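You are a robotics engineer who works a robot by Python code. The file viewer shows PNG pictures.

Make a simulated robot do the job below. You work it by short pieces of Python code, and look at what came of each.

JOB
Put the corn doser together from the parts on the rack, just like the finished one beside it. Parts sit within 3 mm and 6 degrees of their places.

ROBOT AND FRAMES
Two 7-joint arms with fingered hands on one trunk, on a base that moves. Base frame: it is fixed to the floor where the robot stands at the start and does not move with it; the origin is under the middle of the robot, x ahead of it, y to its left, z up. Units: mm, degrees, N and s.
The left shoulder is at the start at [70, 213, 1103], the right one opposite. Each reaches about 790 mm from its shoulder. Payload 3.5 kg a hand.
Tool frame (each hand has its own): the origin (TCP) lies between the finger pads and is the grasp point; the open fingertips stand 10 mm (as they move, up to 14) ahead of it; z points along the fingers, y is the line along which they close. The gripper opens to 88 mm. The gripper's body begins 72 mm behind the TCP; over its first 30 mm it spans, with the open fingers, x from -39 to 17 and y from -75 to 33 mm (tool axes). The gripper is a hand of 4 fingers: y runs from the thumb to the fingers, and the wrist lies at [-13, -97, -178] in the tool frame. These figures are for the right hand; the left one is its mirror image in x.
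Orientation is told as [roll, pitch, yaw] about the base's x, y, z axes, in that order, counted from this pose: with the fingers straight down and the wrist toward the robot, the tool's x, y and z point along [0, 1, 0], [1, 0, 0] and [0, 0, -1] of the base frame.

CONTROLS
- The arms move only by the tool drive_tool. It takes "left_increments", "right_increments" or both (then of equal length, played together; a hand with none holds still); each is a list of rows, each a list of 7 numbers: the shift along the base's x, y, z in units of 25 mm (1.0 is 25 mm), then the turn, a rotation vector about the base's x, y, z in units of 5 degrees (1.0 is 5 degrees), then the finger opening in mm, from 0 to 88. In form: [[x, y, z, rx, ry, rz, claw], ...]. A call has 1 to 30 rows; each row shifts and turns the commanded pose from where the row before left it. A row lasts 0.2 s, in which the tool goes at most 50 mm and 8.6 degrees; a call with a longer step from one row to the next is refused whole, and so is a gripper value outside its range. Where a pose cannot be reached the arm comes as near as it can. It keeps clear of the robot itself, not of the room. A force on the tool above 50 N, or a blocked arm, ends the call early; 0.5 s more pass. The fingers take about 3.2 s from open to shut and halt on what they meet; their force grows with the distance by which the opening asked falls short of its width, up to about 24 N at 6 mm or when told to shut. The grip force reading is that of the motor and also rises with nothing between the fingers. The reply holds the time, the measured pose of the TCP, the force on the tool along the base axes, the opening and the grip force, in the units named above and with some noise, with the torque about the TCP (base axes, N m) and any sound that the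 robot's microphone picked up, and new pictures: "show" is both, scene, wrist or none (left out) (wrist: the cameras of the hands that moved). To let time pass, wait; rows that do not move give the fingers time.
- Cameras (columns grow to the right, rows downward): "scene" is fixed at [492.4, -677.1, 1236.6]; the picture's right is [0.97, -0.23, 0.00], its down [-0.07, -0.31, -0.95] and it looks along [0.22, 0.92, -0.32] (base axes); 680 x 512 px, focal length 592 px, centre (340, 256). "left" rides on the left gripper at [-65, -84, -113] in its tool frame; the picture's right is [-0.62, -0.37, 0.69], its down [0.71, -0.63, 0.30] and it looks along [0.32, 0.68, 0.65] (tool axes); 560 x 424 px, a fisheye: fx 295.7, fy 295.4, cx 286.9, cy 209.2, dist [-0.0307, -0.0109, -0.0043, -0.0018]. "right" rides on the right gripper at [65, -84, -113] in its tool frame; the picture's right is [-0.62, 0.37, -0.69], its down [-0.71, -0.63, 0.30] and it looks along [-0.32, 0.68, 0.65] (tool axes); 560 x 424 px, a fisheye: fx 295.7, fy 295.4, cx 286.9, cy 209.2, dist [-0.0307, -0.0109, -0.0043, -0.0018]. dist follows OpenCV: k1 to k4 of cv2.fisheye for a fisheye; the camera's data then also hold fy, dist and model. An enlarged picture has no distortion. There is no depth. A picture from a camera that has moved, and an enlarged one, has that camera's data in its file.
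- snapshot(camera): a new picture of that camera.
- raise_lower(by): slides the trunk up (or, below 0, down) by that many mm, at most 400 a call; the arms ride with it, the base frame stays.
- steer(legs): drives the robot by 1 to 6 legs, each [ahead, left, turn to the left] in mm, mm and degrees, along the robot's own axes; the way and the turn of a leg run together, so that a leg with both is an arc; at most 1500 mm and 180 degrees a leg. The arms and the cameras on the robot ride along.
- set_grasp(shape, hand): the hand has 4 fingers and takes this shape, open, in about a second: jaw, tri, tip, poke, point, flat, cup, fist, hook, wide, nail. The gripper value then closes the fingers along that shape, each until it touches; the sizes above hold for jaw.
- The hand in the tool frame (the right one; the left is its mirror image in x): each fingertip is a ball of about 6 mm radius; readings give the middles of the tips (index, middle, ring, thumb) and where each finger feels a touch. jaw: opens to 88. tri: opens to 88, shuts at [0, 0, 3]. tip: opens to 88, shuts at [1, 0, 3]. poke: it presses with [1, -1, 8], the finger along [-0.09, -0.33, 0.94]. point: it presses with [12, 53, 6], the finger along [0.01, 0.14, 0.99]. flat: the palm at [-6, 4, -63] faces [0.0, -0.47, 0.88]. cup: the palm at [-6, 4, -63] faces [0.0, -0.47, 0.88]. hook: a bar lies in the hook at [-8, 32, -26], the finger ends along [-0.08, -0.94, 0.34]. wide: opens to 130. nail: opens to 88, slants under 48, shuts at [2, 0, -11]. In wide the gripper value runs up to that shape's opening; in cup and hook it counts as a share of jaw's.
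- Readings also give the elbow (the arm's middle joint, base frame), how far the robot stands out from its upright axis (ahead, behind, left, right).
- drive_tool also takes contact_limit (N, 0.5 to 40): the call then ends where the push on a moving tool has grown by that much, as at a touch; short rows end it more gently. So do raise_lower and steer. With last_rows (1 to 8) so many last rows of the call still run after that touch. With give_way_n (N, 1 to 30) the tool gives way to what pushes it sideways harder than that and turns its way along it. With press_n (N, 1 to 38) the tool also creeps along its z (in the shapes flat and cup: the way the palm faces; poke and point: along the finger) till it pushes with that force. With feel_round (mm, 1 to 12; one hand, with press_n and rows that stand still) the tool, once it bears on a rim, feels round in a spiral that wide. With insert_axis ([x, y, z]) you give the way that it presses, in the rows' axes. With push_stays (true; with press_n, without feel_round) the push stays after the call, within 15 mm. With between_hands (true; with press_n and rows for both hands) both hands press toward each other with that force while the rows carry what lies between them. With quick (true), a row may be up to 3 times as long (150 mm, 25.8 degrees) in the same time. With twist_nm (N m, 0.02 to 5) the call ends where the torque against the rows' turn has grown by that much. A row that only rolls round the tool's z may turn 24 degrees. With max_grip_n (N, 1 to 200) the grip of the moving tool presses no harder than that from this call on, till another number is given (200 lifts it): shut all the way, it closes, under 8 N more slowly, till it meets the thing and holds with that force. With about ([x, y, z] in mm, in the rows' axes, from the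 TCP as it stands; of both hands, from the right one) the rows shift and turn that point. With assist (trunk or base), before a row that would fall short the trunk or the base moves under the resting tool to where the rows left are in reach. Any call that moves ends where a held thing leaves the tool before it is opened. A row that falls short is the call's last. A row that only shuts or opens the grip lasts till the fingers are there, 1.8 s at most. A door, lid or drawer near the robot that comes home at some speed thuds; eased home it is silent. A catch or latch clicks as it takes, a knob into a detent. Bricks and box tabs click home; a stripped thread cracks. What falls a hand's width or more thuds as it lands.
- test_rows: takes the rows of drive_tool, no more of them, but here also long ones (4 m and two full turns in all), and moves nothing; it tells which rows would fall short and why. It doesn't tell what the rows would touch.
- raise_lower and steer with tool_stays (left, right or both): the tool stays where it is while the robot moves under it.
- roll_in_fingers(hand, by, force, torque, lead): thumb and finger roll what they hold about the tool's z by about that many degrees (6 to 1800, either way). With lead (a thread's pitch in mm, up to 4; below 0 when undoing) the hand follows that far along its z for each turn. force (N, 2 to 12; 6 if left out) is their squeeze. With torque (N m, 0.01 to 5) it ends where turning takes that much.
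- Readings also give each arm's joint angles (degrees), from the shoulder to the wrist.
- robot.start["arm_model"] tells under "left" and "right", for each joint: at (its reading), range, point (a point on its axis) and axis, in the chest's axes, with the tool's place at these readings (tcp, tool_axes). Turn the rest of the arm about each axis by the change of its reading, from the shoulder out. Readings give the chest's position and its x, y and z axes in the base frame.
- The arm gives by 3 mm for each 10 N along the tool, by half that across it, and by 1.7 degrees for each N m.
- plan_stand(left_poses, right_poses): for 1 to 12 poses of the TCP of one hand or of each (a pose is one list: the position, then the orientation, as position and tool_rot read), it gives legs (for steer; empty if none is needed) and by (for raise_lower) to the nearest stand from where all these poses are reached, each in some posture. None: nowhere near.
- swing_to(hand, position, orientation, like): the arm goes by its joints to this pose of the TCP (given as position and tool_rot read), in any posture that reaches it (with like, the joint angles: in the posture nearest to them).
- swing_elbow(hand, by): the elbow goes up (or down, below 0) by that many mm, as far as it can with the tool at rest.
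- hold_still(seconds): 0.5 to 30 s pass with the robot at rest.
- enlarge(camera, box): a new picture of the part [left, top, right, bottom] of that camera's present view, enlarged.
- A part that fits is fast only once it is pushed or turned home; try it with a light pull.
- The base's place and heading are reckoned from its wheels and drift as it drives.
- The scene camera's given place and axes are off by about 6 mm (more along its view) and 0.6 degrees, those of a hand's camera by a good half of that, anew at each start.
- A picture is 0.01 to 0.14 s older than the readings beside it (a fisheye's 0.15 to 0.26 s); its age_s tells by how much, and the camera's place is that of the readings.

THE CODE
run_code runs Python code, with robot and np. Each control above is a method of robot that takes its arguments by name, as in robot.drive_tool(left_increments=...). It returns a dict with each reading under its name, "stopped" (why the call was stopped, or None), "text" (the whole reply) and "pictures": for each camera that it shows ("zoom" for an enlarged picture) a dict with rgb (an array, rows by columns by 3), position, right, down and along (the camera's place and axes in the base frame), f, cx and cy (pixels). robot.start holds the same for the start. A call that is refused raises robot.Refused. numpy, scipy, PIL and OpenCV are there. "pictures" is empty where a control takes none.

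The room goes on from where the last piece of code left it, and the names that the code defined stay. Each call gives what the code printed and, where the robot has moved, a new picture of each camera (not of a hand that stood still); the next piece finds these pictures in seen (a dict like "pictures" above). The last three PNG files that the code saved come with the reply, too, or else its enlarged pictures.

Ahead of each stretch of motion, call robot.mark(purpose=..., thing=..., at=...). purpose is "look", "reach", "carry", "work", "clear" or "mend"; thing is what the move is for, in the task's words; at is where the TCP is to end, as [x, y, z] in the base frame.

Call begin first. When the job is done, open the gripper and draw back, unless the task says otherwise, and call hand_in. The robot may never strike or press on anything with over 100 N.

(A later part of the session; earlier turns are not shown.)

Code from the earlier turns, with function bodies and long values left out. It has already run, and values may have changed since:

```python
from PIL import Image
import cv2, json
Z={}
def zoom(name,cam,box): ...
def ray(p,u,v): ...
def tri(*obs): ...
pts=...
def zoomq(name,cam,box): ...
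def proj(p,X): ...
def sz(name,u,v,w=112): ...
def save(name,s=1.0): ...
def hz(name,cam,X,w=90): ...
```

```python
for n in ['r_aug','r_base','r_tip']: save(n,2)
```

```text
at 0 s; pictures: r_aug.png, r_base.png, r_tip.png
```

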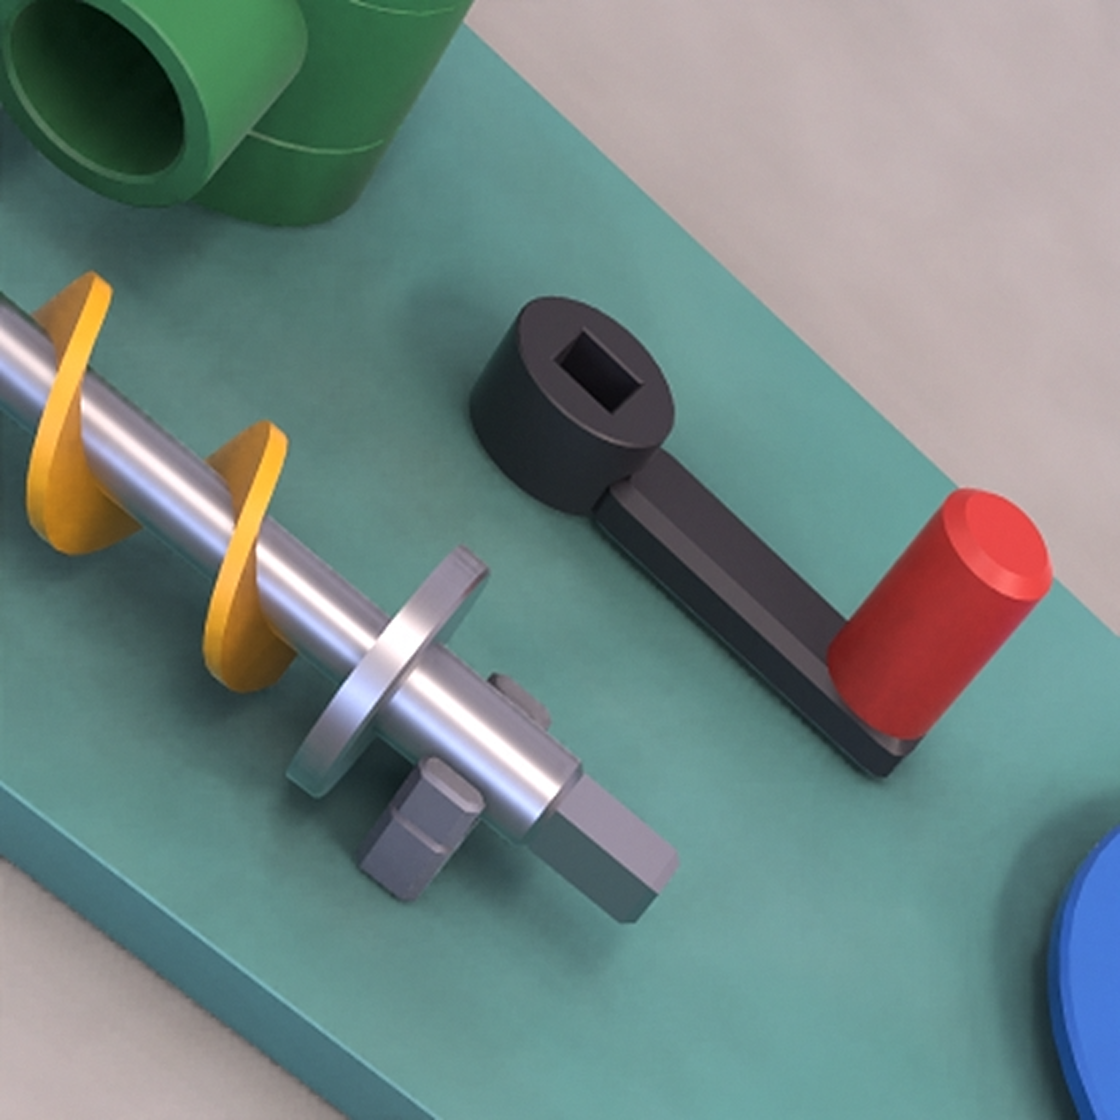

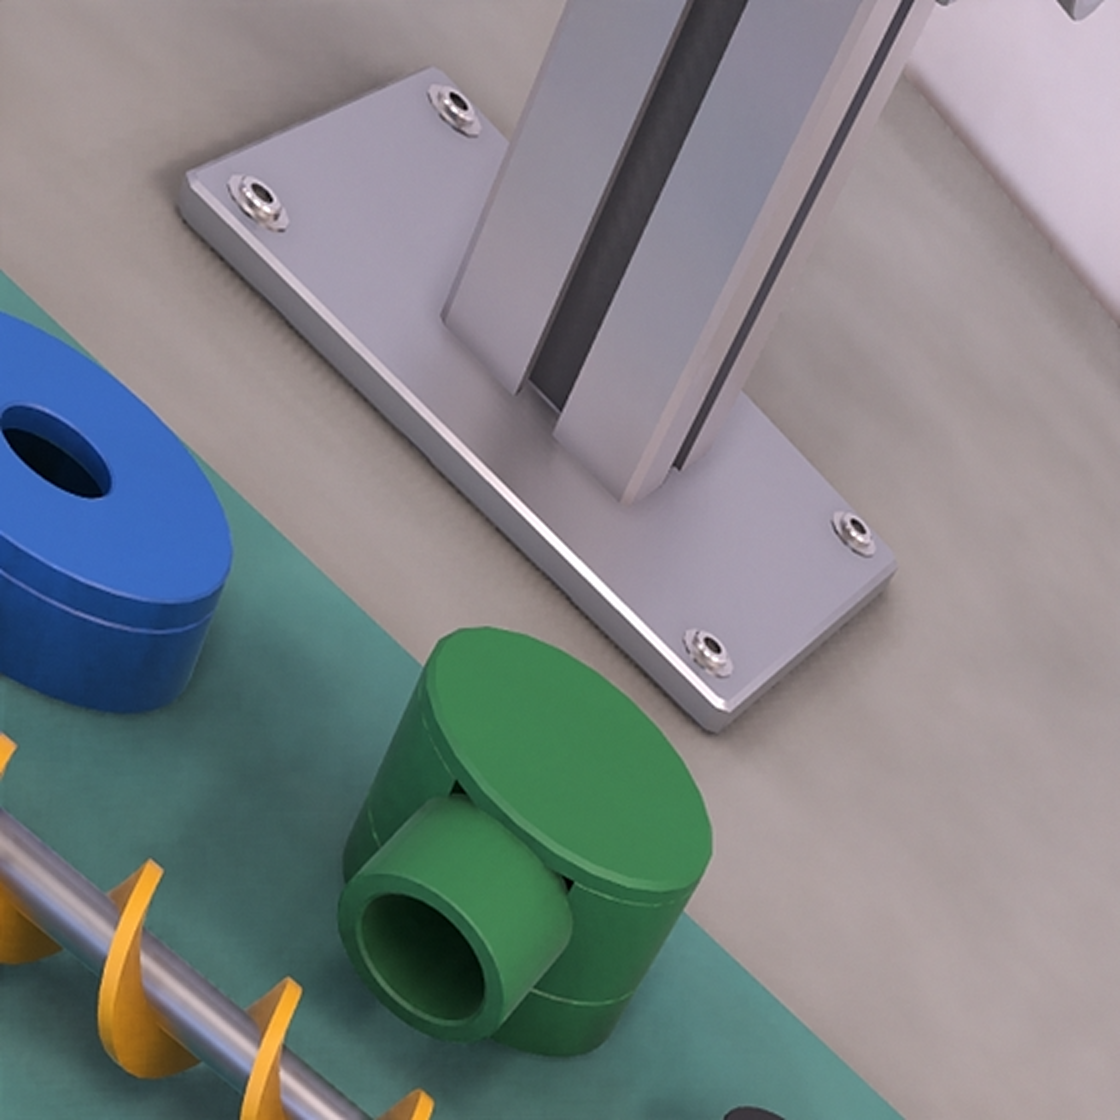

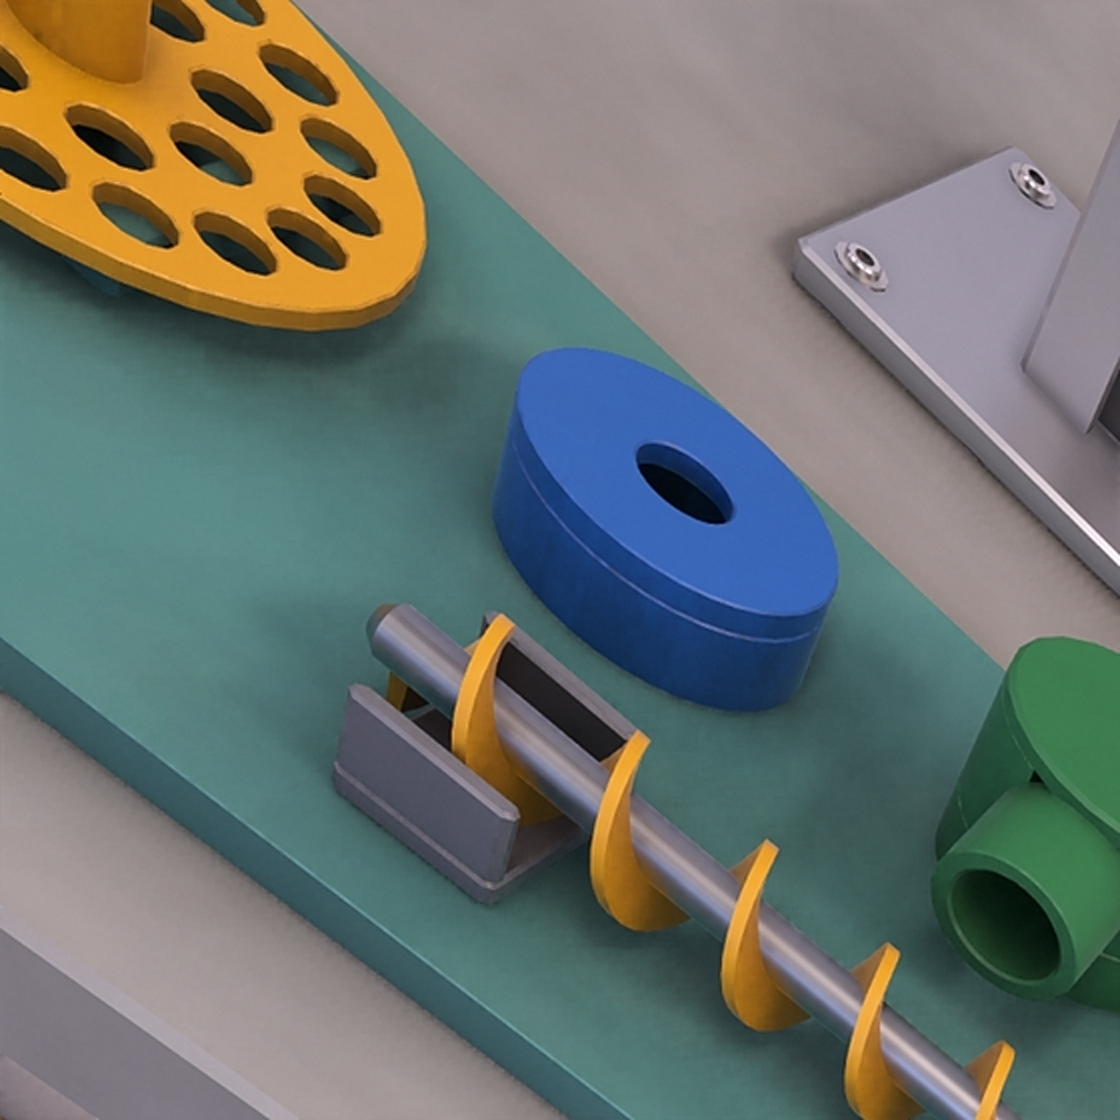

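```python
hz('r_body','right',[905,100,960],56)
hz('l_body2','left',[890,170,960],92)
hz('l_rackL','left',[724,347,813],50)
hz('l_rackFL','left',[586,310,813],50)
hz('s_rackBR','scene',[870,-200,812]);hz('s_rackFR','scene',[732,-233,810]);hz('s_rackL','scene',[660,330,812])
def mont(names,fn,cols=2):
    ims=[Z[n]['rgb'] for n in names];H=max(i.shape[0] for i in ims);Wd=max(i.shape[1] for i in ims)
    rows=(len(ims)+cols-1)//cols
    M=np.zeros((H*rows,Wd*cols,3),np.uint8)
    for k,i in enumerate(ims): M[(k//cols)*H:(k//cols)*H+i.shape[0],(k%cols)*Wd:(k%cols)*Wd+i.shape[1]]=i
    Image.fromarray(M).save(fn)
mont(['s_base','s_rackBR','s_rackFR','s_rackL'],'a.png')
mont(['r_lid','l_lid','l_rackL','l_rackFL'],'b.png')
mont(['r_body','l_body2','l_tip'],'c.png')
```

```text
Traceback (most recent call last):
  File "code9", line 6, in <module>
    hz('s_rackBR','scene',[870,-200,812]);hz('s_rackFR','scene',[732,-233,810]);hz('s_rackL','scene',[660,330,812])
                                          ~~^^^^^^^^^^^^^^^^^^^^^^^^^^^^^^^^^^^
  File "code7", line 5, in hz
    if cam=='scene': return sz(name,u,v,w if w!=90 else 112)
                            ~~^^^^^^^^^^^^^^^^^^^^^^^^^^^^^^
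  File "code6", line 17, in sz
    return zoomq(name,'scene',[round(u-w/2),round(v-h/2),round(u+w/2),round(v+h/2)])
  File "code6", line 3, in zoomq
    r=robot.enlarge(camera=cam,box=[float(b) for b in box])
Refused: 546.0 is not a number from 0 to 512
at 0 s; pictures: 044_zoom.png, 046_zoom.png, 048_zoom.png
```

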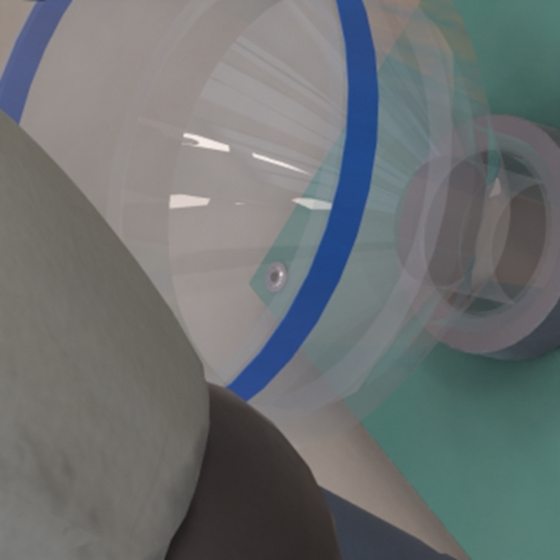

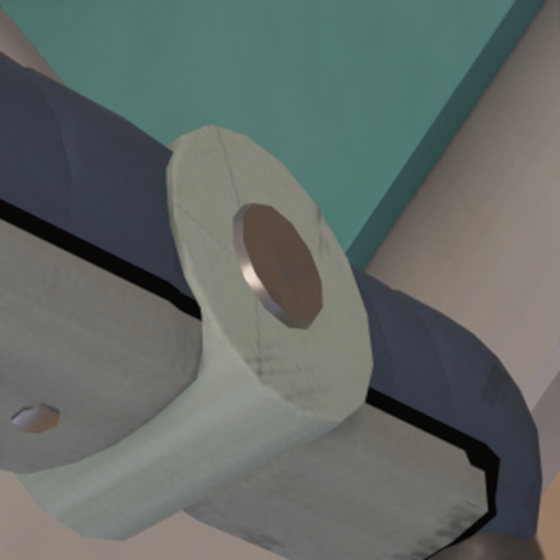

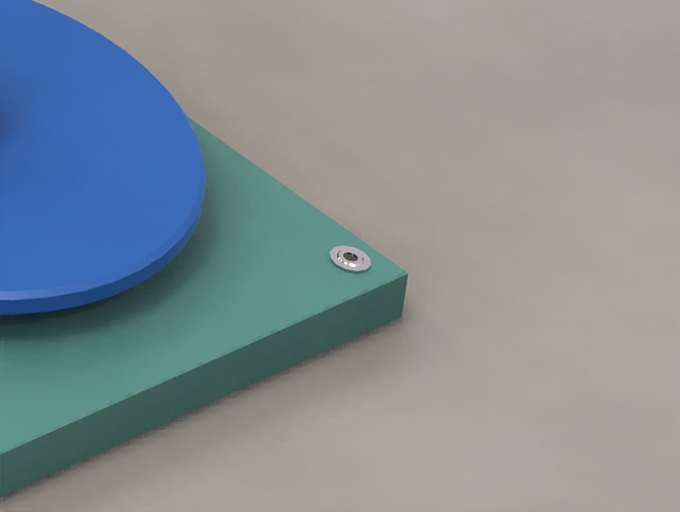

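```python
def sz(name,u,v,w=112):
    h=w*512/680
    u=np.clip(u,w/2,680-w/2);v=np.clip(v,h/2+.5,511.5-h/2)
    return zoomq(name,'scene',[round(u-w/2),round(v-h/2),round(u+w/2),round(v+h/2)])
hz('s_rackFR','scene',[732,-233,810]);hz('s_rackL','scene',[660,330,812])
def mont(names,fn,cols=2):
    ims=[Z[n]['rgb'] if isinstance(n,str) else n for n in names];H=max(i.shape[0] for i in ims);Wd=max(i.shape[1] for i in ims)
    rows=(len(ims)+cols-1)//cols
    M=np.zeros((H*rows,Wd*cols,3),np.uint8)
    for k,i in enumerate(ims): M[(k//cols)*H:(k//cols)*H+i.shape[0],(k%cols)*Wd:(k%cols)*Wd+i.shape[1]]=i
    Image.fromarray(M).save(fn)
mont(['s_base','s_rackBR','s_rackFR','s_rackL'],'a.png')
mont(['r_lid','l_lid'],'b.png')
mont(['r_body','l_body2','l_tip'],'c.png')
```

```text
at 0 s; pictures: a.png, b.png, c.png
```

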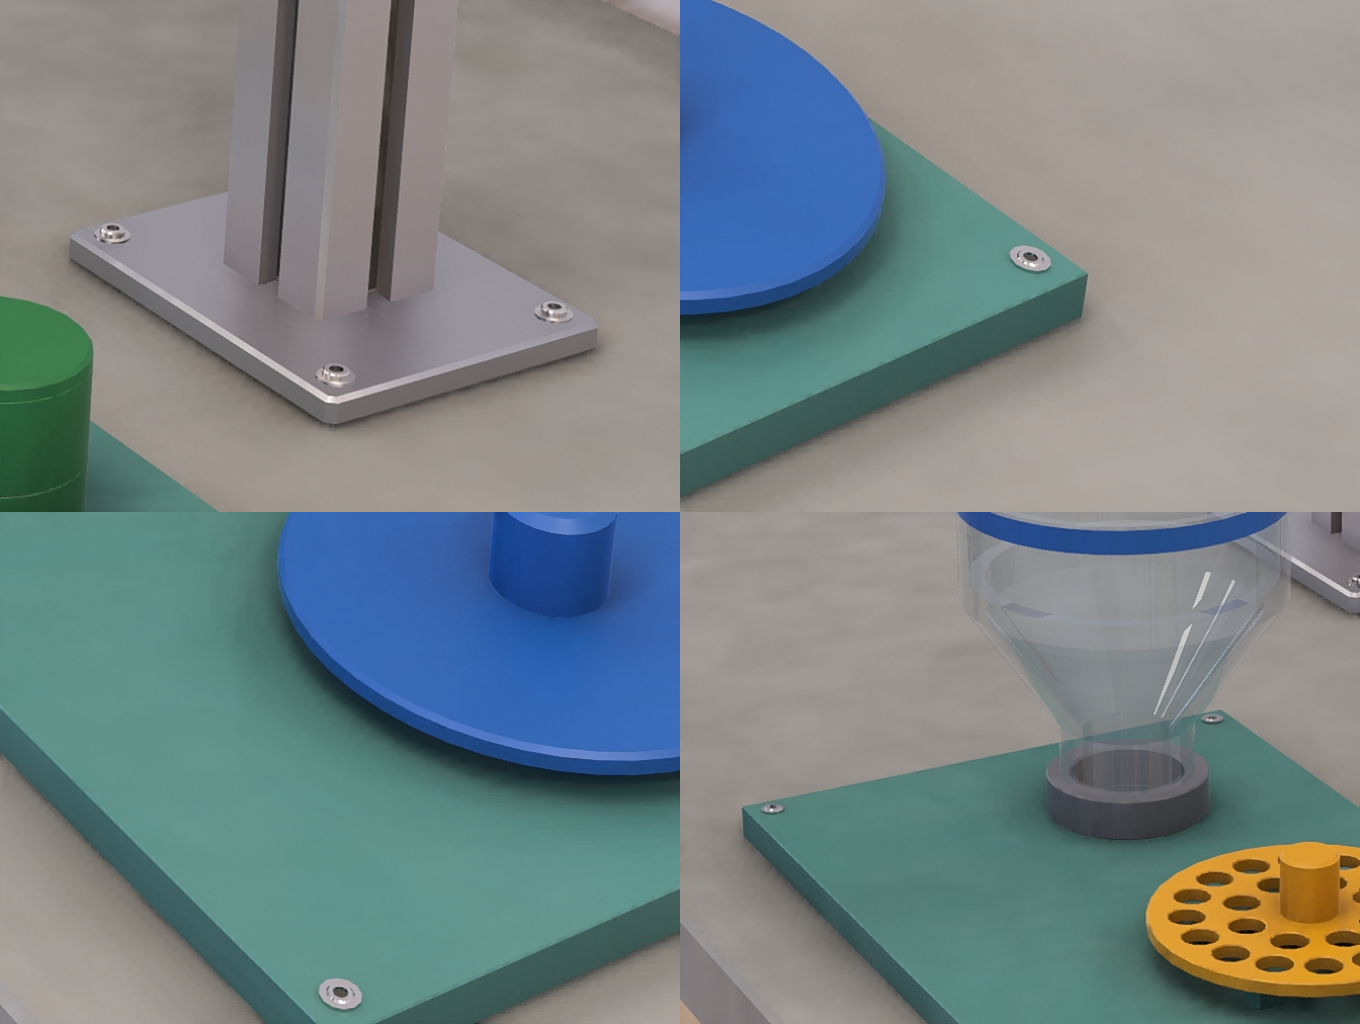

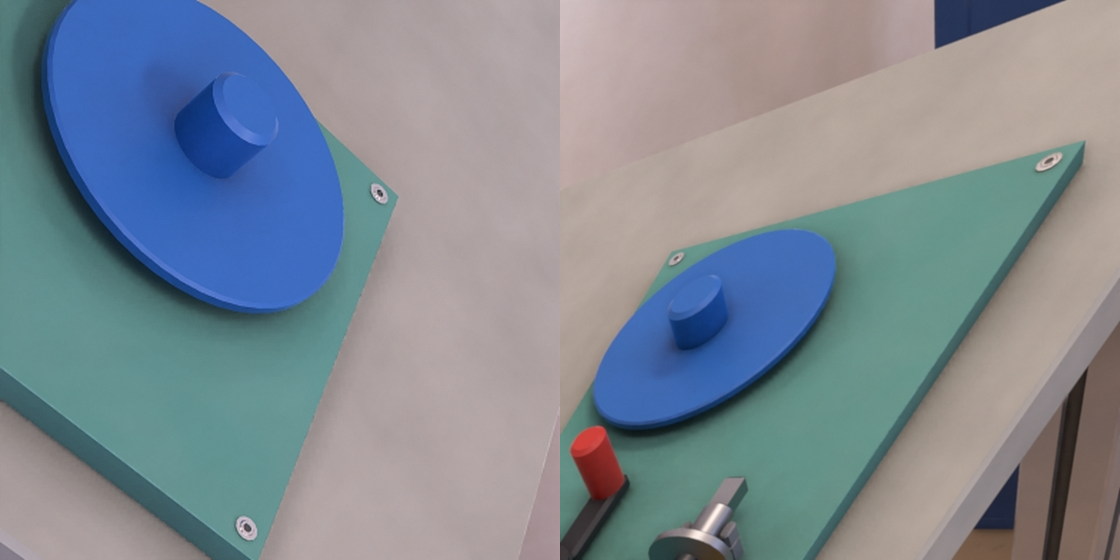

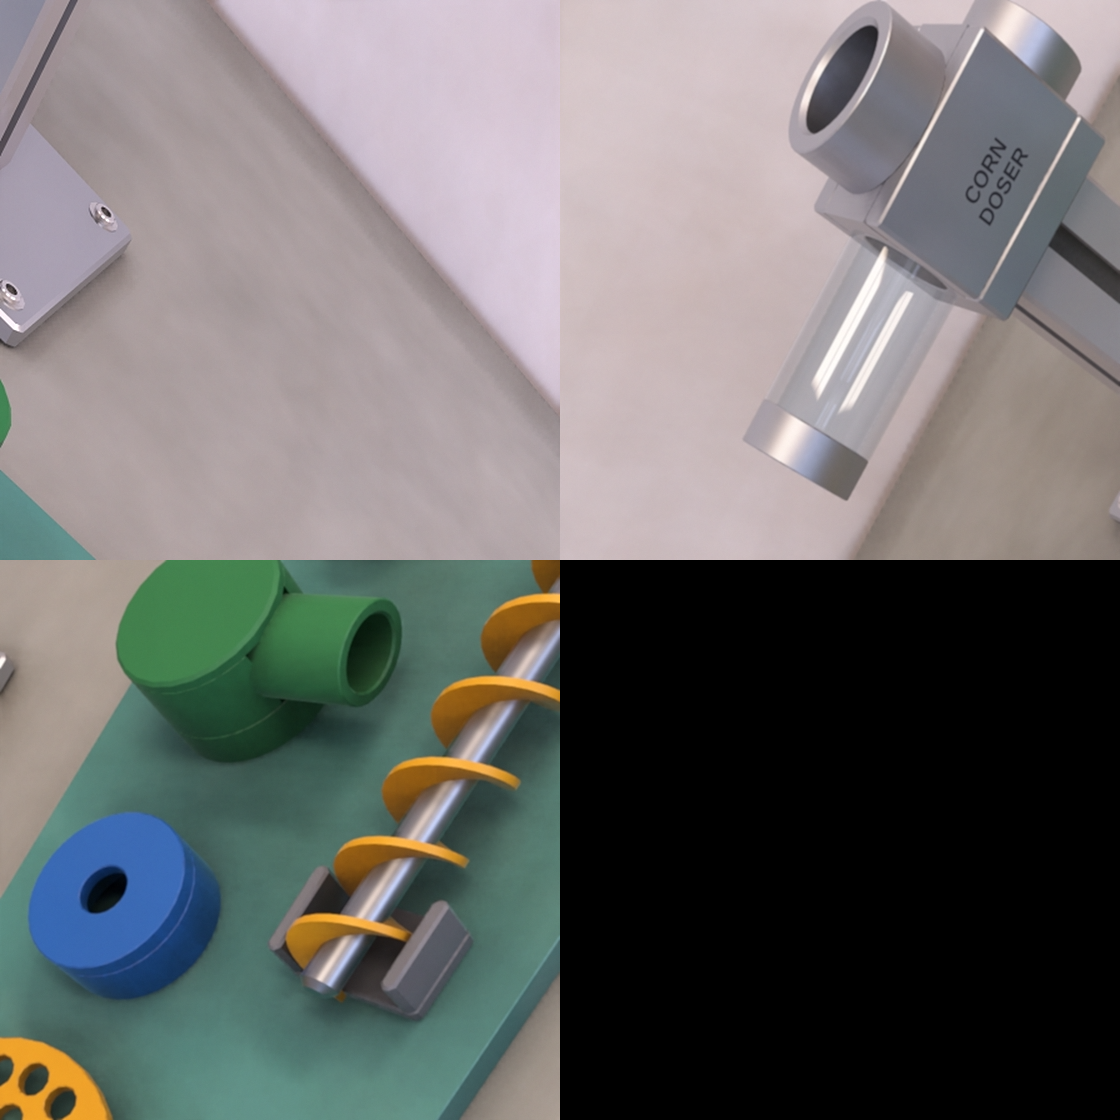

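```python
from scipy.optimize import least_squares
from scipy.spatial.transform import Rotation as Rot
for n in Z:
    if 'cam' not in Z[n]: Z[n]['cam']={'l':'left','r':'right'}.get(n[0],'scene') if n!='lid' else 'scene'
    Z[n].setdefault('ep',0); Z[n].setdefault('st',Z[n]['cam']+'0')
OBS=[]
def ob(pt,im,u,v,s=1,sig=1.0): OBS.append((pt,im,(u+.5)/s,(v+.5)/s,sig))
ob('FL','s_base',112.5,228);ob('FR','s_base',336,369);ob('BR','s_base',554,306)
ob('FL','l_base',496,998,2);ob('FR','l_base',895,321,2);ob('BR','l_base',529,241,2);ob('BL','l_base',177,853,2)
ob('FL','r_base',262,195,2);ob('FR','r_base',712,646,2);ob('BR','r_base',857,527,2);ob('BL','r_base',458,103,2)
ob('rBR','s_rackBR',350,257);ob('rFR','s_rackFR',340.5,480);ob('rFL','s_rackL',92,295);ob('rBL','s_rackL',532,205)
ob('rBR','r_lid',380,193);ob('rFR','r_lid',247.5,528);ob('rBR','l_lid',115.5,258.5);ob('rFR','l_lid',488.5,161);ob('rBL','l_rackL',274.5,276)
for n,a,b,c in [('k1',(706,539),(109,791),(555,361)),('k2',(773,521),(148,729),(584,330)),('k3',(814,557),(199,733),(644,384)),('k4',(751,577),(163,794),(613,414))]:
    ob(n,'s_crank',*a,2);ob(n,'l_aug',*b,2);ob(n,'r_aug',*c,2)
ob('htop','s_crank',1041,536,2);ob('htop','l_aug',305,291,2);ob('htop','r_aug',1003,534,2)
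ob('cap','parts',299,162);ob('cap','l_tip',103.5,329);ob('cap','r_tip',685,482,2)
ob('noz','s_crank',220,324,2);ob('noz','l_tip',371,91);ob('noz','r_base',420,957,2)
ob('sieve','s_rackL',630,343);ob('sieve','l3',354,171);ob('sieve','r1',80,47)
ob('top','s_body',807,253,2,1.5);ob('top','l_body',480,370,2,1.5)
ob('O1','s_body',620,587,2);ob('O1','l_body',748,565,2)
ob('O2','s_body',605,636,2);ob('O2','l_body',778,608,2)
ob('sqA','s_aug',1100,829,2);ob('sqA','r_aug',651,889,2);ob('sqA','l_aug',899,440,2)
CAMS=['scene','left','right']
def Rz(a): return Rot.from_euler('z',a,degrees=True).as_matrix()
P={'B0':np.array([901,121,15.]),'Bz':np.array([800.]),'plate':np.array([36.5,46.]),'rack':np.array([-250,-110,-300,265,0.,0.])}
for c in CAMS: P['m_'+c]=np.zeros(6)
def camRaw(p):
    R=np.stack([p['right'],p['down'],p['along']],1);U,_,V=np.linalg.svd(R);return U@V,np.array(p['position'],float)
def camB(p,P=None):
    P=P or globals()['P']
    if '_R' not in p: p['_R'],p['_t']=camRaw(p)
    R,t=p['_R'],p['_t'];m=P['m_'+p['cam']]
    if 's_'+p['st'] in P: m=m+P['s_'+p['st']]
    t=t+R@m[:3];R=R@Rot.from_rotvec(np.radians(m[3:])).as_matrix()
    B=P['B%d'%(0 if p['cam']=='scene' else p['ep'])];Rb=Rz(B[2])
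    return Rb.T@R,Rb.T@(t-np.array([B[0],B[1],0]))
def projB(p,X,P=None,cam=None):
    R,t=cam or camB(p,P)
    q=dict(position=t,right=R[:,0],down=R[:,1],along=R[:,2],**{k:p[k] for k in ('f','cx','cy','fy','dist','model') if k in p})
    return proj(q,X)
def rayB(p,u,v):
    R,t=camB(p)
    q=dict(position=t,right=R[:,0],down=R[:,1],along=R[:,2],**{k:p[k] for k in ('f','cx','cy','fy','dist','model') if k in p})
    return ray(q,u,v)
def triB(*obs):
    A=np.zeros((3,3));b=np.zeros(3);rs=[]
    for n,u,v in obs:
        o,d=rayB(Z[n],u,v);rs.append((o,d))
        M=np.eye(3)-np.outer(d,d);A+=M;b+=M@o
    X=np.linalg.solve(A,b)
    return X,[round(float(np.linalg.norm(np.cross(X-o,d))),2) for o,d in rs]
def onplane(n,u,v,ax,val):
    o,d=rayB(Z[n],u,v);return o+d*(val-o[ax])/d[ax]
def point(n,P):
    if n in('FL','FR','BL','BR'):
        return np.array([P['plate'][0]*(1 if n[0]=='B' else -1),P['plate'][1]*(1 if n[1]=='L' else -1),P['Bz'][0]])
    if n in('rFL','rFR','rBL','rBR'):
        r=P['rack'];return Rz(r[5])@np.array([r[1] if n[1]=='B' else r[0],r[3] if n[2]=='L' else r[2],P['Bz'][0]+r[4]])
    return P['p_'+n]
EXTRA=[]
def solve(verbose=True):
    for n in set(o[0] for o in OBS):
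        try: point(n,P)
        except KeyError: P['p_'+n]=triB(*[(o[1],o[2],o[3]) for o in OBS if o[0]==n])[0]
    keys=list(P);idx=np.cumsum([0]+[len(P[k]) for k in keys])
    un=lambda x:{k:x[idx[i]:idx[i+1]] for i,k in enumerate(keys)}
    ims=set(o[1] for o in OBS)
    def res(x):
        Q=un(x);r=[];cs={n:camB(Z[n],Q) for n in ims}
        for n,im,u,v,s in OBS: r+=list((projB(Z[im],point(n,Q),Q,cs[im])[0]-[u,v])/s)
        r+=list(Q['m_scene']/[4,4,8,.4,.4,.4])+list(Q['m_left']/[2.2,2.2,3.5,.25,.25,.25])+list(Q['m_right']/[2.2,2.2,3.5,.25,.25,.25])
        r+=list(Q['p_top'][:2]/0.3)+[Q['rack'][5]/0.5]
        for k in Q:
            if k.startswith('s_'): r+=list(Q[k]/[.25,.25,.25,.06,.06,.06])
        for e in EXTRA: r+=list(e(Q))
        return np.array(r)
    s=least_squares(res,np.concatenate([P[k] for k in keys]),loss='soft_l1',f_scale=2)
    P.update(un(s.x));sd=un(np.sqrt(np.diag(np.linalg.pinv(s.jac.T@s.jac))))
    if verbose:
        for k in keys: print(k,P[k],'+-',sd[k])
        rr=s.fun[:2*len(OBS)].reshape(-1,2);print('rms',rr.std())
        for o,e in zip(OBS,rr):
            if np.abs(e).max()>1.8: print(o[:2],e)
solve()
```

```text
B0 [902.39 123.45  14.72] +- [5.41 2.66 0.19]
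Bz [811.41] +- [4.26]
plate [36.01 45.88] +- [0.39 0.45]
rack [-257.67 -111.74 -302.32  262.64    0.39   -0.  ] +- [2.53 1.11 2.91 2.64 0.35 0.12]
m_scene [ 2.23 -3.5  12.49 -0.39  0.03  0.23] +- [3.07 2.5  5.94 0.06 0.16 0.08]
m_left [ 0.53  0.35  7.34  0.1  -0.1   0.12] +- [1.89 1.87 2.9  0.14 0.12 0.12]
m_right [ 1.    2.   -4.51  0.06  0.08 -0.09] +- [1.78 2.07 2.53 0.13 0.11 0.12]
p_k3 [-155.97 -117.83  826.2 ] +- [1.64 1.21 4.1 ]
p_htop [-161.54 -160.8   853.01] +- [1.7  1.6  3.87]
p_cap [-159.11   16.76  833.92] +- [1.68 0.42 4.03]
p_sqA [-233.67 -152.45  833.  ] +- [2.38 1.55 4.02]
p_O2 [-24.09   4.78 947.06] +- [0.55 0.34 3.18]
p_k1 [-162.99 -108.68  825.78] +- [1.72 1.12 4.09]
p_O1 [-24.     2.62 954.32] +- [0.56 0.35 3.13]
p_noz [-195.65  -60.56  837.28] +- [2.02 0.75 3.98]
p_k4 [-159.63 -112.44  821.65] +- [1.67 1.21 4.15]
p_sieve [-164.95  104.52  839.33] +- [1.74 1.1  3.99]
p_k2 [-158.98 -114.06  829.97] +- [1.67 1.22 4.07]
p_top [ -0.06   0.05 994.58] +- [0.27 0.25 2.88]
rms 4.566184047807214
('k1', 'l_aug') [25.64  0.64]
('k2', 'l_aug') [-1.1   3.56]
('k2', 'r_aug') [17.68 12.51]
('k3', 'l_aug') [-23.52  -2.71]
('k4', 'l_aug') [ 0.96 -4.69]
('k4', 'r_aug') [-17.68 -12.05]
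at 0 s; pictures: none, as the robot has not moved
```

```python
OBS[:]=[o for o in OBS if o[0] not in('k1','k2','k3','k4')]
for n,a,b,c in [('k1',(706,539),(163,794),(555,361)),('k2',(773,521),(109,791),(584,330)),('k3',(814,557),(148,729),(644,384)),('k4',(751,577),(199,733),(613,414))]:
    ob(n,'s_crank',*a,2);ob(n,'l_aug',*b,2);ob(n,'r_aug',*c,2)
solve()
sz('s_rh',170,265,180);sz('s_lh',238,170,112)
zoomq('r_f','right',[190,150,410,370])
mont(['s_rh','s_lh'],'a.png');save('r_f',2)
```

```text
B0 [902.6  123.52  14.72] +- [5.4  2.66 0.19]
Bz [811.28] +- [4.25]
plate [36.04 45.9 ] +- [0.39 0.45]
rack [-257.8  -111.77 -302.47  262.81    0.39    0.  ] +- [2.52 1.11 2.9  2.63 0.35 0.11]
m_scene [ 2.35 -3.56 12.1  -0.4   0.02  0.24] +- [3.07 2.5  5.91 0.06 0.16 0.08]
m_left [ 0.52  0.27  7.24  0.08 -0.11  0.12] +- [1.88 1.87 2.9  0.14 0.11 0.12]
m_right [ 0.88  2.01 -4.67  0.06  0.1  -0.09] +- [1.77 2.07 2.54 0.13 0.11 0.12]
p_k3 [-155.62 -117.75  826.08] +- [1.62 1.19 4.09]
p_htop [-161.64 -160.87  852.92] +- [1.69 1.59 3.87]
p_cap [-159.23   16.77  833.83] +- [1.67 0.42 4.02]
p_sqA [-233.81 -152.52  832.91] +- [2.37 1.54 4.01]
p_O2 [-24.12   4.75 947.03] +- [0.55 0.34 3.18]
p_k1 [-163.47 -108.77  825.63] +- [1.69 1.11 4.09]
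p_O1 [-24.03   2.59 954.29] +- [0.56 0.35 3.13]
p_noz [-195.78  -60.59  837.19] +- [2.01 0.75 3.98]
p_k4 [-163.8  -117.44  825.83] +- [1.69 1.19 4.09]
p_sieve [-165.05  104.58  839.23] +- [1.73 1.1  3.99]
p_k2 [-154.62 -108.88  825.39] +- [1.61 1.11 4.09]
p_top [ -0.06   0.03 994.57] +- [0.27 0.25 2.88]
rms 0.43352951334824125
at 0 s; pictures: a.png, r_f.png
```

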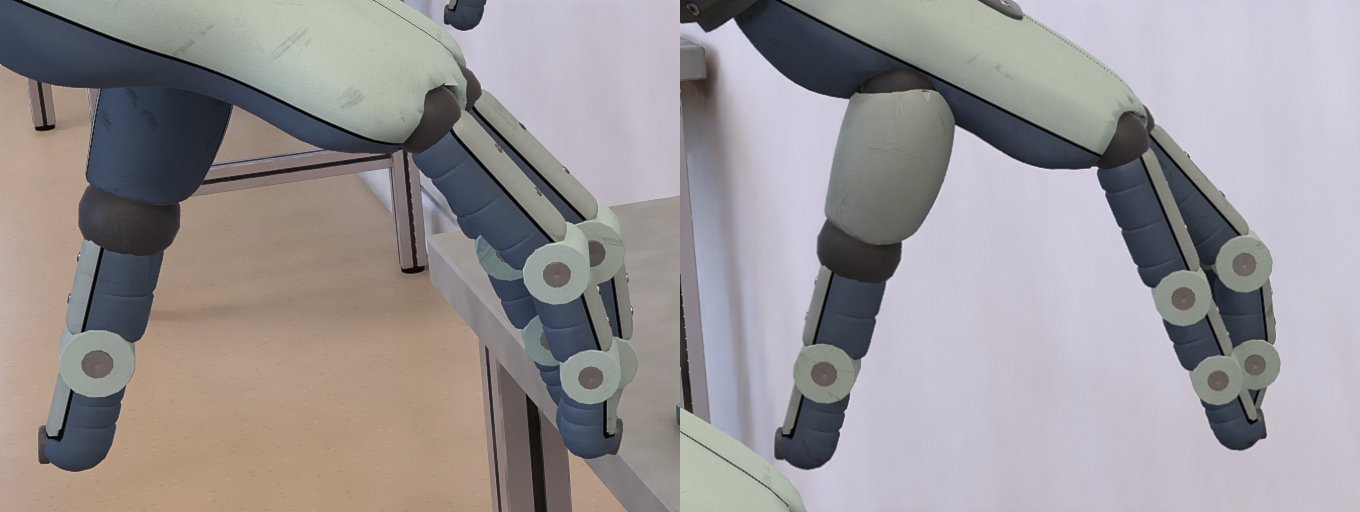

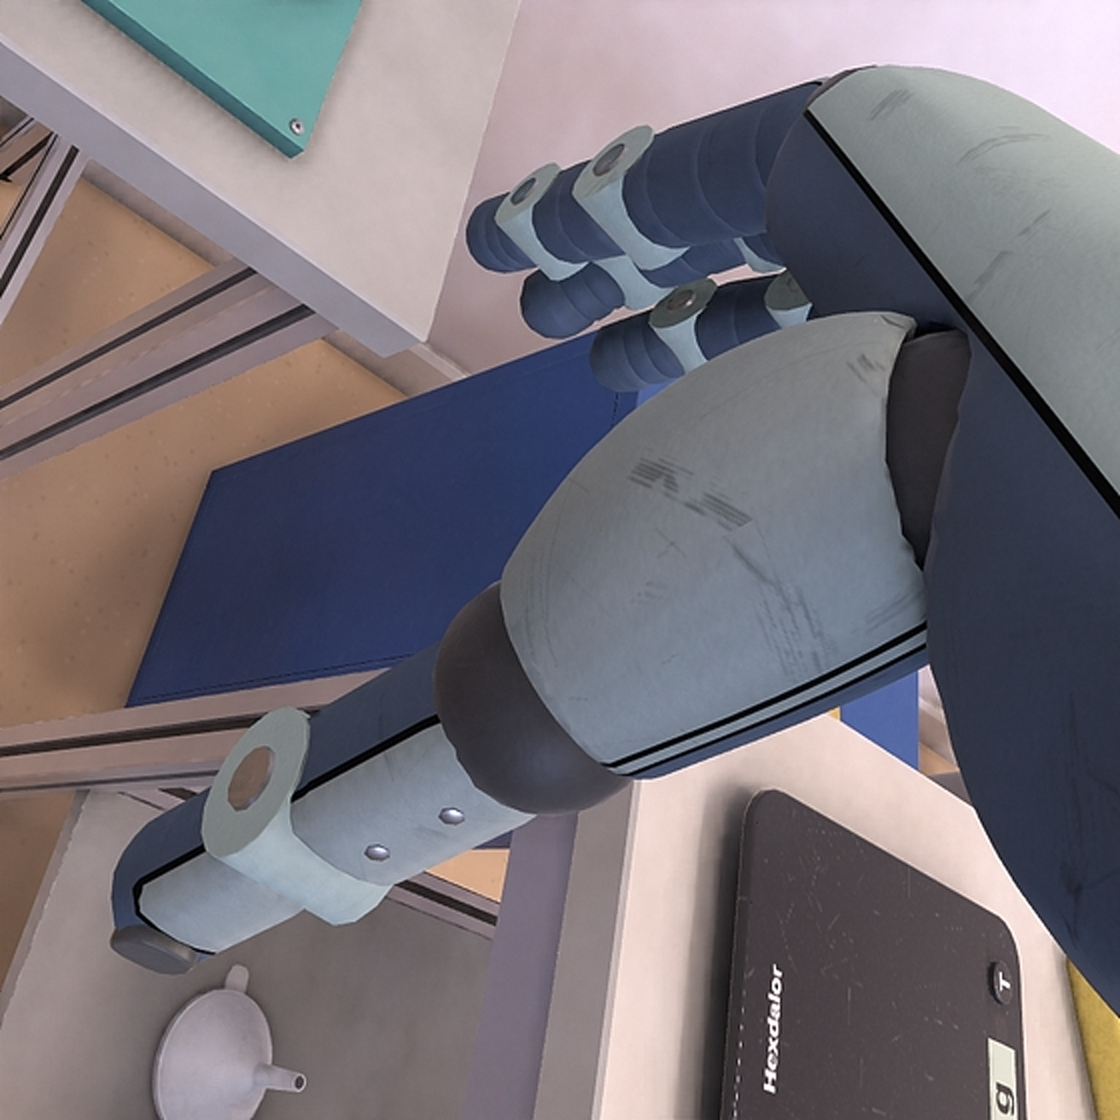

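```python
for i in range(3):
    r=robot.snapshot(camera='right');print(list(r.keys()),r['text'][:200],r['pictures']['right']['position'],r['pictures']['right']['along']*100)
R0=np.array([[0,1,0],[1,0,0],[0,0,-1.]])
def toolR(rpy): return Rot.from_euler('xyz',rpy,degrees=True).as_matrix()@R0
def toB(X,ep,P=None):
    P=P or globals()['P'];B=P['B%d'%ep];return (np.asarray(X,float)-[B[0],B[1],0])@Rz(B[2])
def frB(X,ep):
    B=P['B%d'%ep];return np.asarray(X,float)@Rz(B[2]).T+[B[0],B[1],0]
def tips(r,h): return np.array(r[h+'_position'])+np.array(r[h+'_fingertips'])@toolR(r[h+'_tool_rot']).T
def circle(c,ax,r,n=72):
    ax=np.array(ax,float);ax/=np.linalg.norm(ax);a=np.cross(ax,[0,0,1.] if abs(ax[2])<.9 else [0,1.,0]);a/=np.linalg.norm(a);b=np.cross(ax,a)
    t=np.linspace(0,2*np.pi,n+1)[:,None];return np.array(c)+r*(np.cos(t)*a+np.sin(t)*b)
def draw(n,curves,s=2,col=(255,0,0)):
    p=Z[n];im=cv2.resize(p['rgb'],None,fx=s,fy=s,interpolation=cv2.INTER_CUBIC)
    for c in curves:
        q=np.clip(projB(p,c)*s-.5,-2e4,2e4)
        cv2.polylines(im,[np.round(q*16).astype(np.int32)],False,col,1,cv2.LINE_AA,4)
    return im
def balls(n,Xs,r=6):
    t=camB(Z[n])[1];return [circle(x,x-t,r) for x in Xs]
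zoomq('l_f','left',[170,160,390,380])
for n in ['s_rh','s_lh','r_f','l_f']: Z[n]['ep']=0;Z[n]['st']=Z[n]['cam']+'0'
TR=toB(tips(robot.start,'right'),0);TL=toB(tips(robot.start,'left'),0)
mont([draw('s_rh',balls('s_rh',TR),1),draw('s_lh',balls('s_lh',TL),1),draw('r_f',balls('r_f',TR),1),draw('l_f',balls('l_f',TL),1)],'a.png')
```

```text
['stopped', 'text', 'taken', 'pictures'] taken [ 383.3 -162.  1164.8] [ 68.37 -32.49 -65.35]
['stopped', 'text', 'taken', 'pictures'] taken [ 383.3 -162.  1164.8] [ 68.37 -32.49 -65.35]
['stopped', 'text', 'taken', 'pictures'] taken [ 383.3 -162.  1164.8] [ 68.37 -32.49 -65.35]
at 0 s; pictures: a.png
```

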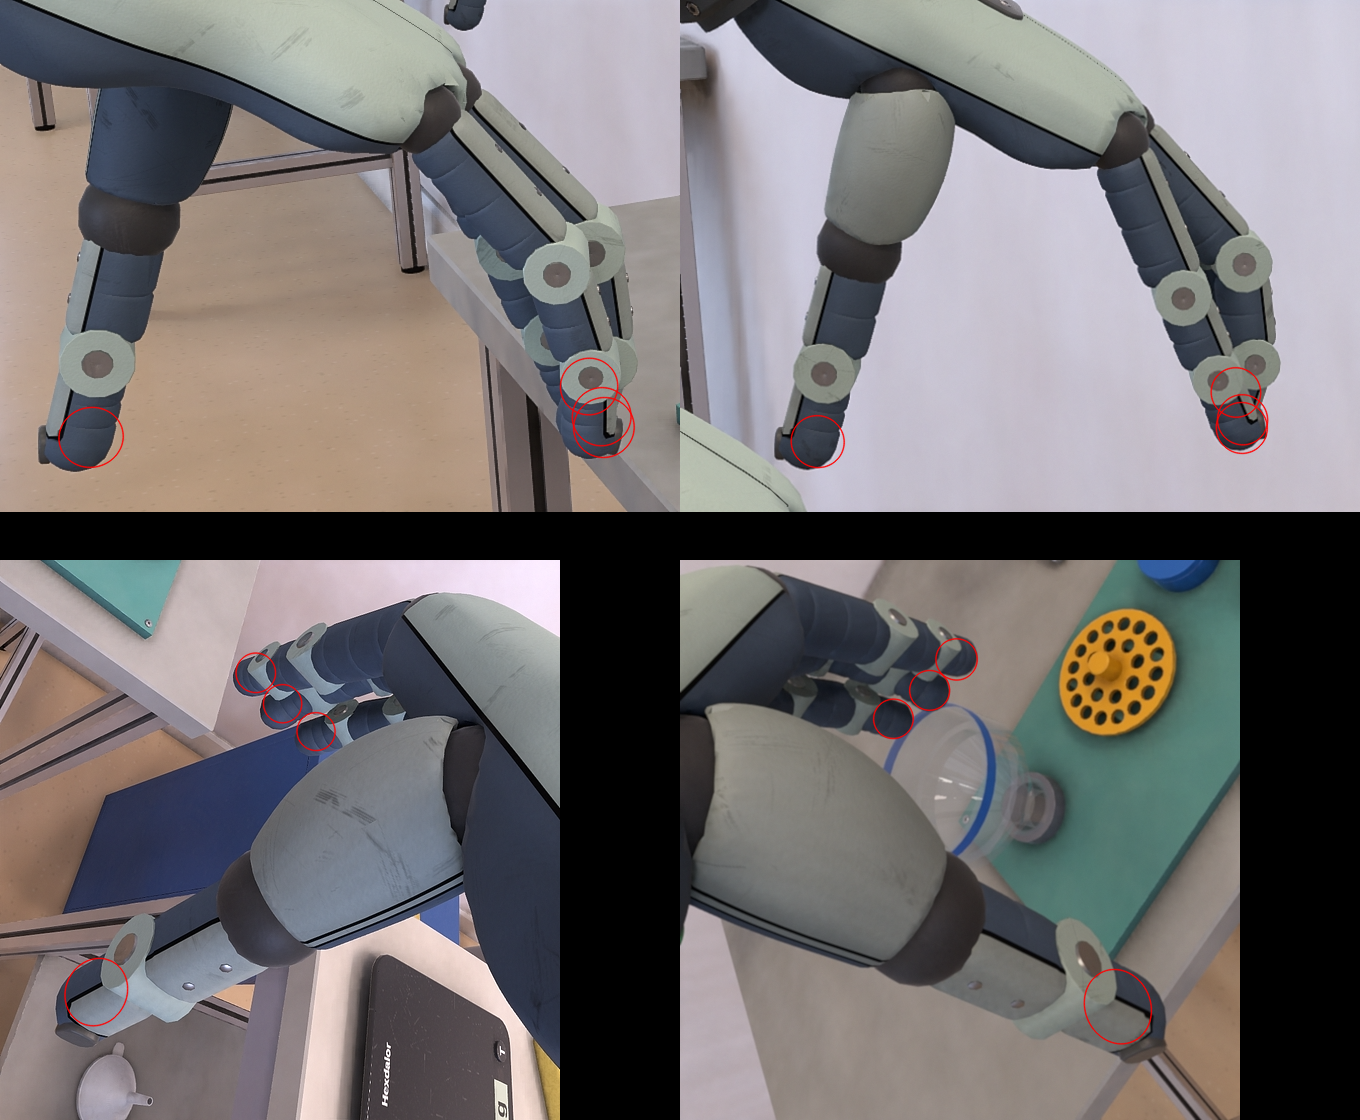

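```python
TIPS=[]
def tipob(im,Xw,ep,u,v,sig=0.5): TIPS.append((im,np.array(Xw),ep,u+.5,v+.5,sig))
tr=tips(robot.start,'right');tl=tips(robot.start,'left')
tipob('s_rh',tr[3],0,78,439);tipob('s_rh',tr[2],0,586,428);tipob('s_lh',tl[3],0,127,440);tipob('s_lh',tl[0],0,555,424)
tipob('r_f',tr[0],0,251.5,117.5);tipob('r_f',tr[1],0,278.5,151);tipob('r_f',tr[2],0,313.5,177);tipob('r_f',tr[3],0,89,441,1)
tipob('l_f',tl[0],0,277,98);tipob('l_f',tl[1],0,250,131);tipob('l_f',tl[2],0,213.5,159);tipob('l_f',tl[3],0,450,452,1)
def tipres(Q):
    r=[]
    for im,X,ep,u,v,s in TIPS:
        p=Z[im];Xb=toB(X,ep,Q);c=camB(p,Q);d=(Xb-c[1])@c[0][:,2]
        r+=list((projB(p,Xb,Q,c)[0]-[u,v])*d/p['f']/s)
    return r
EXTRA.append(tipres)
solve()
```

```text
B0 [904.52 124.51  14.84] +- [1.14 0.78 0.13]
Bz [810.41] +- [0.94]
plate [36.03 45.92] +- [0.17 0.13]
rack [-257.98 -112.01 -302.59  262.59    0.68    0.04] +- [0.66 0.36 0.59 0.75 0.32 0.11]
m_scene [ 6.38 -3.93 12.89 -0.44 -0.13  0.23] +- [0.98 0.62 1.51 0.05 0.07 0.06]
m_left [-0.16  0.08  9.45  0.08 -0.08  0.  ] +- [0.44 0.47 0.56 0.11 0.1  0.06]
m_right [ 1.97  0.2  -3.29  0.06  0.05 -0.23] +- [0.43 0.45 0.79 0.09 0.09 0.06]
p_k3 [-155.54 -117.76  825.31] +- [0.58 0.42 0.8 ]
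p_htop [-161.53 -160.91  852.19] +- [0.63 0.48 0.74]
p_cap [-159.19   16.91  833.01] +- [0.64 0.39 0.8 ]
p_sqA [-233.74 -152.54  832.18] +- [0.75 0.56 0.73]
p_O2 [-23.88   4.94 946.12] +- [0.46 0.32 0.66]
p_k1 [-163.4  -108.77  824.86] +- [0.59 0.43 0.79]
p_O1 [-23.78   2.79 953.38] +- [0.47 0.33 0.66]
p_noz [-195.69  -60.5   836.4 ] +- [0.67 0.46 0.73]
p_k4 [-163.72 -117.44  825.06] +- [0.6  0.43 0.79]
p_sieve [-165.04  104.77  838.39] +- [0.7  0.52 0.8 ]
p_k2 [-154.54 -108.88  824.61] +- [0.58 0.41 0.8 ]
p_top [  0.01   0.1  993.72] +- [0.27 0.25 0.64]
rms 0.43891013349660457
at 0 s; pictures: none, as the robot has not moved
```

```python
from scipy.ndimage import map_coordinates, gaussian_filter
def basis(ax):
    ax=np.array(ax,float);ax=ax/np.linalg.norm(ax);a=np.cross(ax,[1.,0,0] if abs(ax[0])<.8 else [0,0,1.]);a/=np.linalg.norm(a);return ax,a,np.cross(ax,a)
def rim(c,ax,r,cam,mode='out',n=60):
    # ax: outward normal of the end face. returns points, tangents, visibility
    ax,a,b=basis(ax);t=np.linspace(0,2*np.pi,n,endpoint=False)[:,None]
    N=np.cos(t)*a+np.sin(t)*b;X=np.array(c)+r*N;T=np.cross(ax,N);V=cam-X;V/=np.linalg.norm(V,axis=1)[:,None]
    f=V@ax>0;w=(V*N).sum(1)>0
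    vis={'out':f|w,'in':f,'wall':w,'sil':f^w,'all':f|True,'far':f&~w,'near':f&w}[mode]
    return X,T,vis
def sil(c0,c1,r,cam,n=8):
    c0=np.array(c0,float);c1=np.array(c1,float);ax=(c1-c0)/np.linalg.norm(c1-c0)
    v=cam-c0;v=v-ax*(v@ax);d=np.linalg.norm(v);v/=d;w=np.cross(ax,v);k=r/d
    s=np.linspace(.08,.92,n)[:,None];L=c0+s*(c1-c0)
    X=np.vstack([L+r*(k*v+np.sqrt(1-k*k)*w),L+r*(k*v-np.sqrt(1-k*k)*w)])
    return X,np.tile(ax,(2*n,1)),np.ones(2*n,bool)
def seg(a,b,n=8):
    a=np.array(a,float);b=np.array(b,float);s=np.linspace(.1,.9,n)[:,None]
    return a+s*(b-a),np.tile((b-a)/np.linalg.norm(b-a),(n,1)),np.ones(n,bool)
def cat(L): return [np.concatenate([l[i] for l in L]) for i in range(3)]
def fit(model,x0,ims,wins=(10,6,3,2),prior=None,mask=None,out='fit.png',thr=3.,s=1,cols=2,quiet=False):
    keys=list(x0);x=np.array([x0[k] for k in keys],float);xi=x.copy();cs={n:camB(Z[n]) for n in ims}
    G={n:gaussian_filter(Z[n]['rgb'].astype(float),(0.7,0.7,0)) for n in ims}
    M=lambda x,n:cat(model(dict(zip(keys,x)),cs[n][1],n))
    D={};sd=np.zeros(len(x));rms=0
    for w in wins:
        for n in ims:
            X,T,vis=M(x,n);p=Z[n];q=projB(p,X,cam=cs[n]);t=projB(p,X+.1*T,cam=cs[n])-q;t/=np.linalg.norm(t,axis=1)[:,None]+1e-12
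            nn=np.stack([-t[:,1],t[:,0]],1);H,W=G[n].shape[:2]
            ok=vis&(q[:,0]>w+2)&(q[:,0]<W-w-2)&(q[:,1]>w+2)&(q[:,1]<H-w-2)
            if mask and n in mask: ok&=mask[n](q[:,0],q[:,1])
            ds=np.arange(-w-.5,w+.51,.25)
            prof=0
            for o in(-1.5,0,1.5):
                S=q[:,None,:]+ds[None,:,None]*nn[:,None,:]+o*t[:,None,:]-.5
                prof=prof+np.stack([map_coordinates(G[n][...,c],[S[...,1],S[...,0]],order=1,mode='nearest') for c in range(3)],-1)/3
            g=np.linalg.norm(prof[:,4:]-prof[:,:-4],axis=-1);dd=ds[2:-2]
            j=(g*np.exp(-.5*(dd/(w*1.0))**2)).argmax(1);ok&=(g[np.arange(len(j)),j]>thr)&(j>0)&(j<len(dd)-1)
            D[n]=(ok,q+dd[j][:,None]*nn,nn)
        def res(x):
            r=[]
            for n in ims:
                ok,e,nn=D[n];q=projB(Z[n],M(x,n)[0],cam=cs[n]);r.append(((q-e)*nn).sum(1)[ok])
            r.append(np.array([(x[i]-xi[i])/(prior or {}).get(k,50) for i,k in enumerate(keys)]))
            return np.concatenate(r)
        so=least_squares(res,x,loss='cauchy',f_scale=max(.7,w/4));x=so.x
        sd=np.sqrt(np.diag(np.linalg.pinv(so.jac.T@so.jac)));rms=np.median(np.abs(so.fun))
    o=[]
    for n in ims:
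        im=cv2.resize(Z[n]['rgb'],None,fx=s,fy=s,interpolation=cv2.INTER_CUBIC);X,T,vis=M(x,n);q=projB(Z[n],X,cam=cs[n])
        for k in np.where(vis)[0]:
            if np.abs(q[k]).max()<3000: cv2.circle(im,tuple(np.round((q[k]*s-.5)*16).astype(int).tolist()),16,(255,0,0) if (n not in D or D[n][0][k]) else (255,255,0),-1,cv2.LINE_AA,4)
        o.append(im)
    if out: mont(o,out,cols)
    if not quiet: print(' '.join('%s=%.2f(%.2f)'%(k,v,e) for k,v,e in zip(keys,x,sd)),'med %.2f'%rms)
    return dict(zip(keys,x))
EX,EY,EZ=np.eye(3)
print(onplane('s_body',1020/2,686/2,0,0),onplane('s_body',360/2,412/2,0,0),onplane('l_body2',236,469,0,0))
def m_body(q,cam,n):
    a=lambda y:np.array([q['x'],y,q['z']])
    return [rim(a(q['ym']+.5),-EY,q['rm'],cam,'sil'),sil(a(q['ym']),a(-31),q['rm'],cam),rim(a(q['ym']+1.5),-EY,q['ri'],cam,'far'),
      rim(a(q['ye']-.5),EY,q['re'],cam,'sil'),sil(a(q['ye']),a(q['ye']-12),q['re'],cam),
      rim([q['tx'],q['ty'],q['zt']-.5],EZ,q['rt'],cam,'sil'),sil([q['tx'],q['ty'],q['zt']],[q['tx'],q['ty'],q['zt']-14],q['rt'],cam),rim([q['tx'],q['ty'],q['zi']],EZ,q['rti'],cam,'far')]
BODY=fit(m_body,dict(x=0,z=951.5,ym=-44,rm=18,ri=14,ye=100,re=18,tx=0,ty=0,zt=994.5,rt=24,rti=17,zi=992.5),['s_body','l_body2','l_body','r1'])
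```

```text
[  0.   -43.18 950.24] [  0.    86.3  950.36] [  0.    99.34 949.94]
code15:16: RuntimeWarning: invalid value encountered in sqrt
  X=np.vstack([L+r*(k*v+np.sqrt(1-k*k)*w),L+r*(k*v-np.sqrt(1-k*k)*w)])
x=0.14(0.07) z=949.90(0.04) ym=-44.08(0.06) rm=17.87(0.05) ri=14.01(0.08) ye=100.46(0.06) re=17.92(0.05) tx=0.10(0.07) ty=0.25(0.04) zt=994.23(0.05) rt=22.89(0.04) rti=16.19(0.08) zi=992.41(0.06) med 0.23
at 0 s; pictures: fit.png
```

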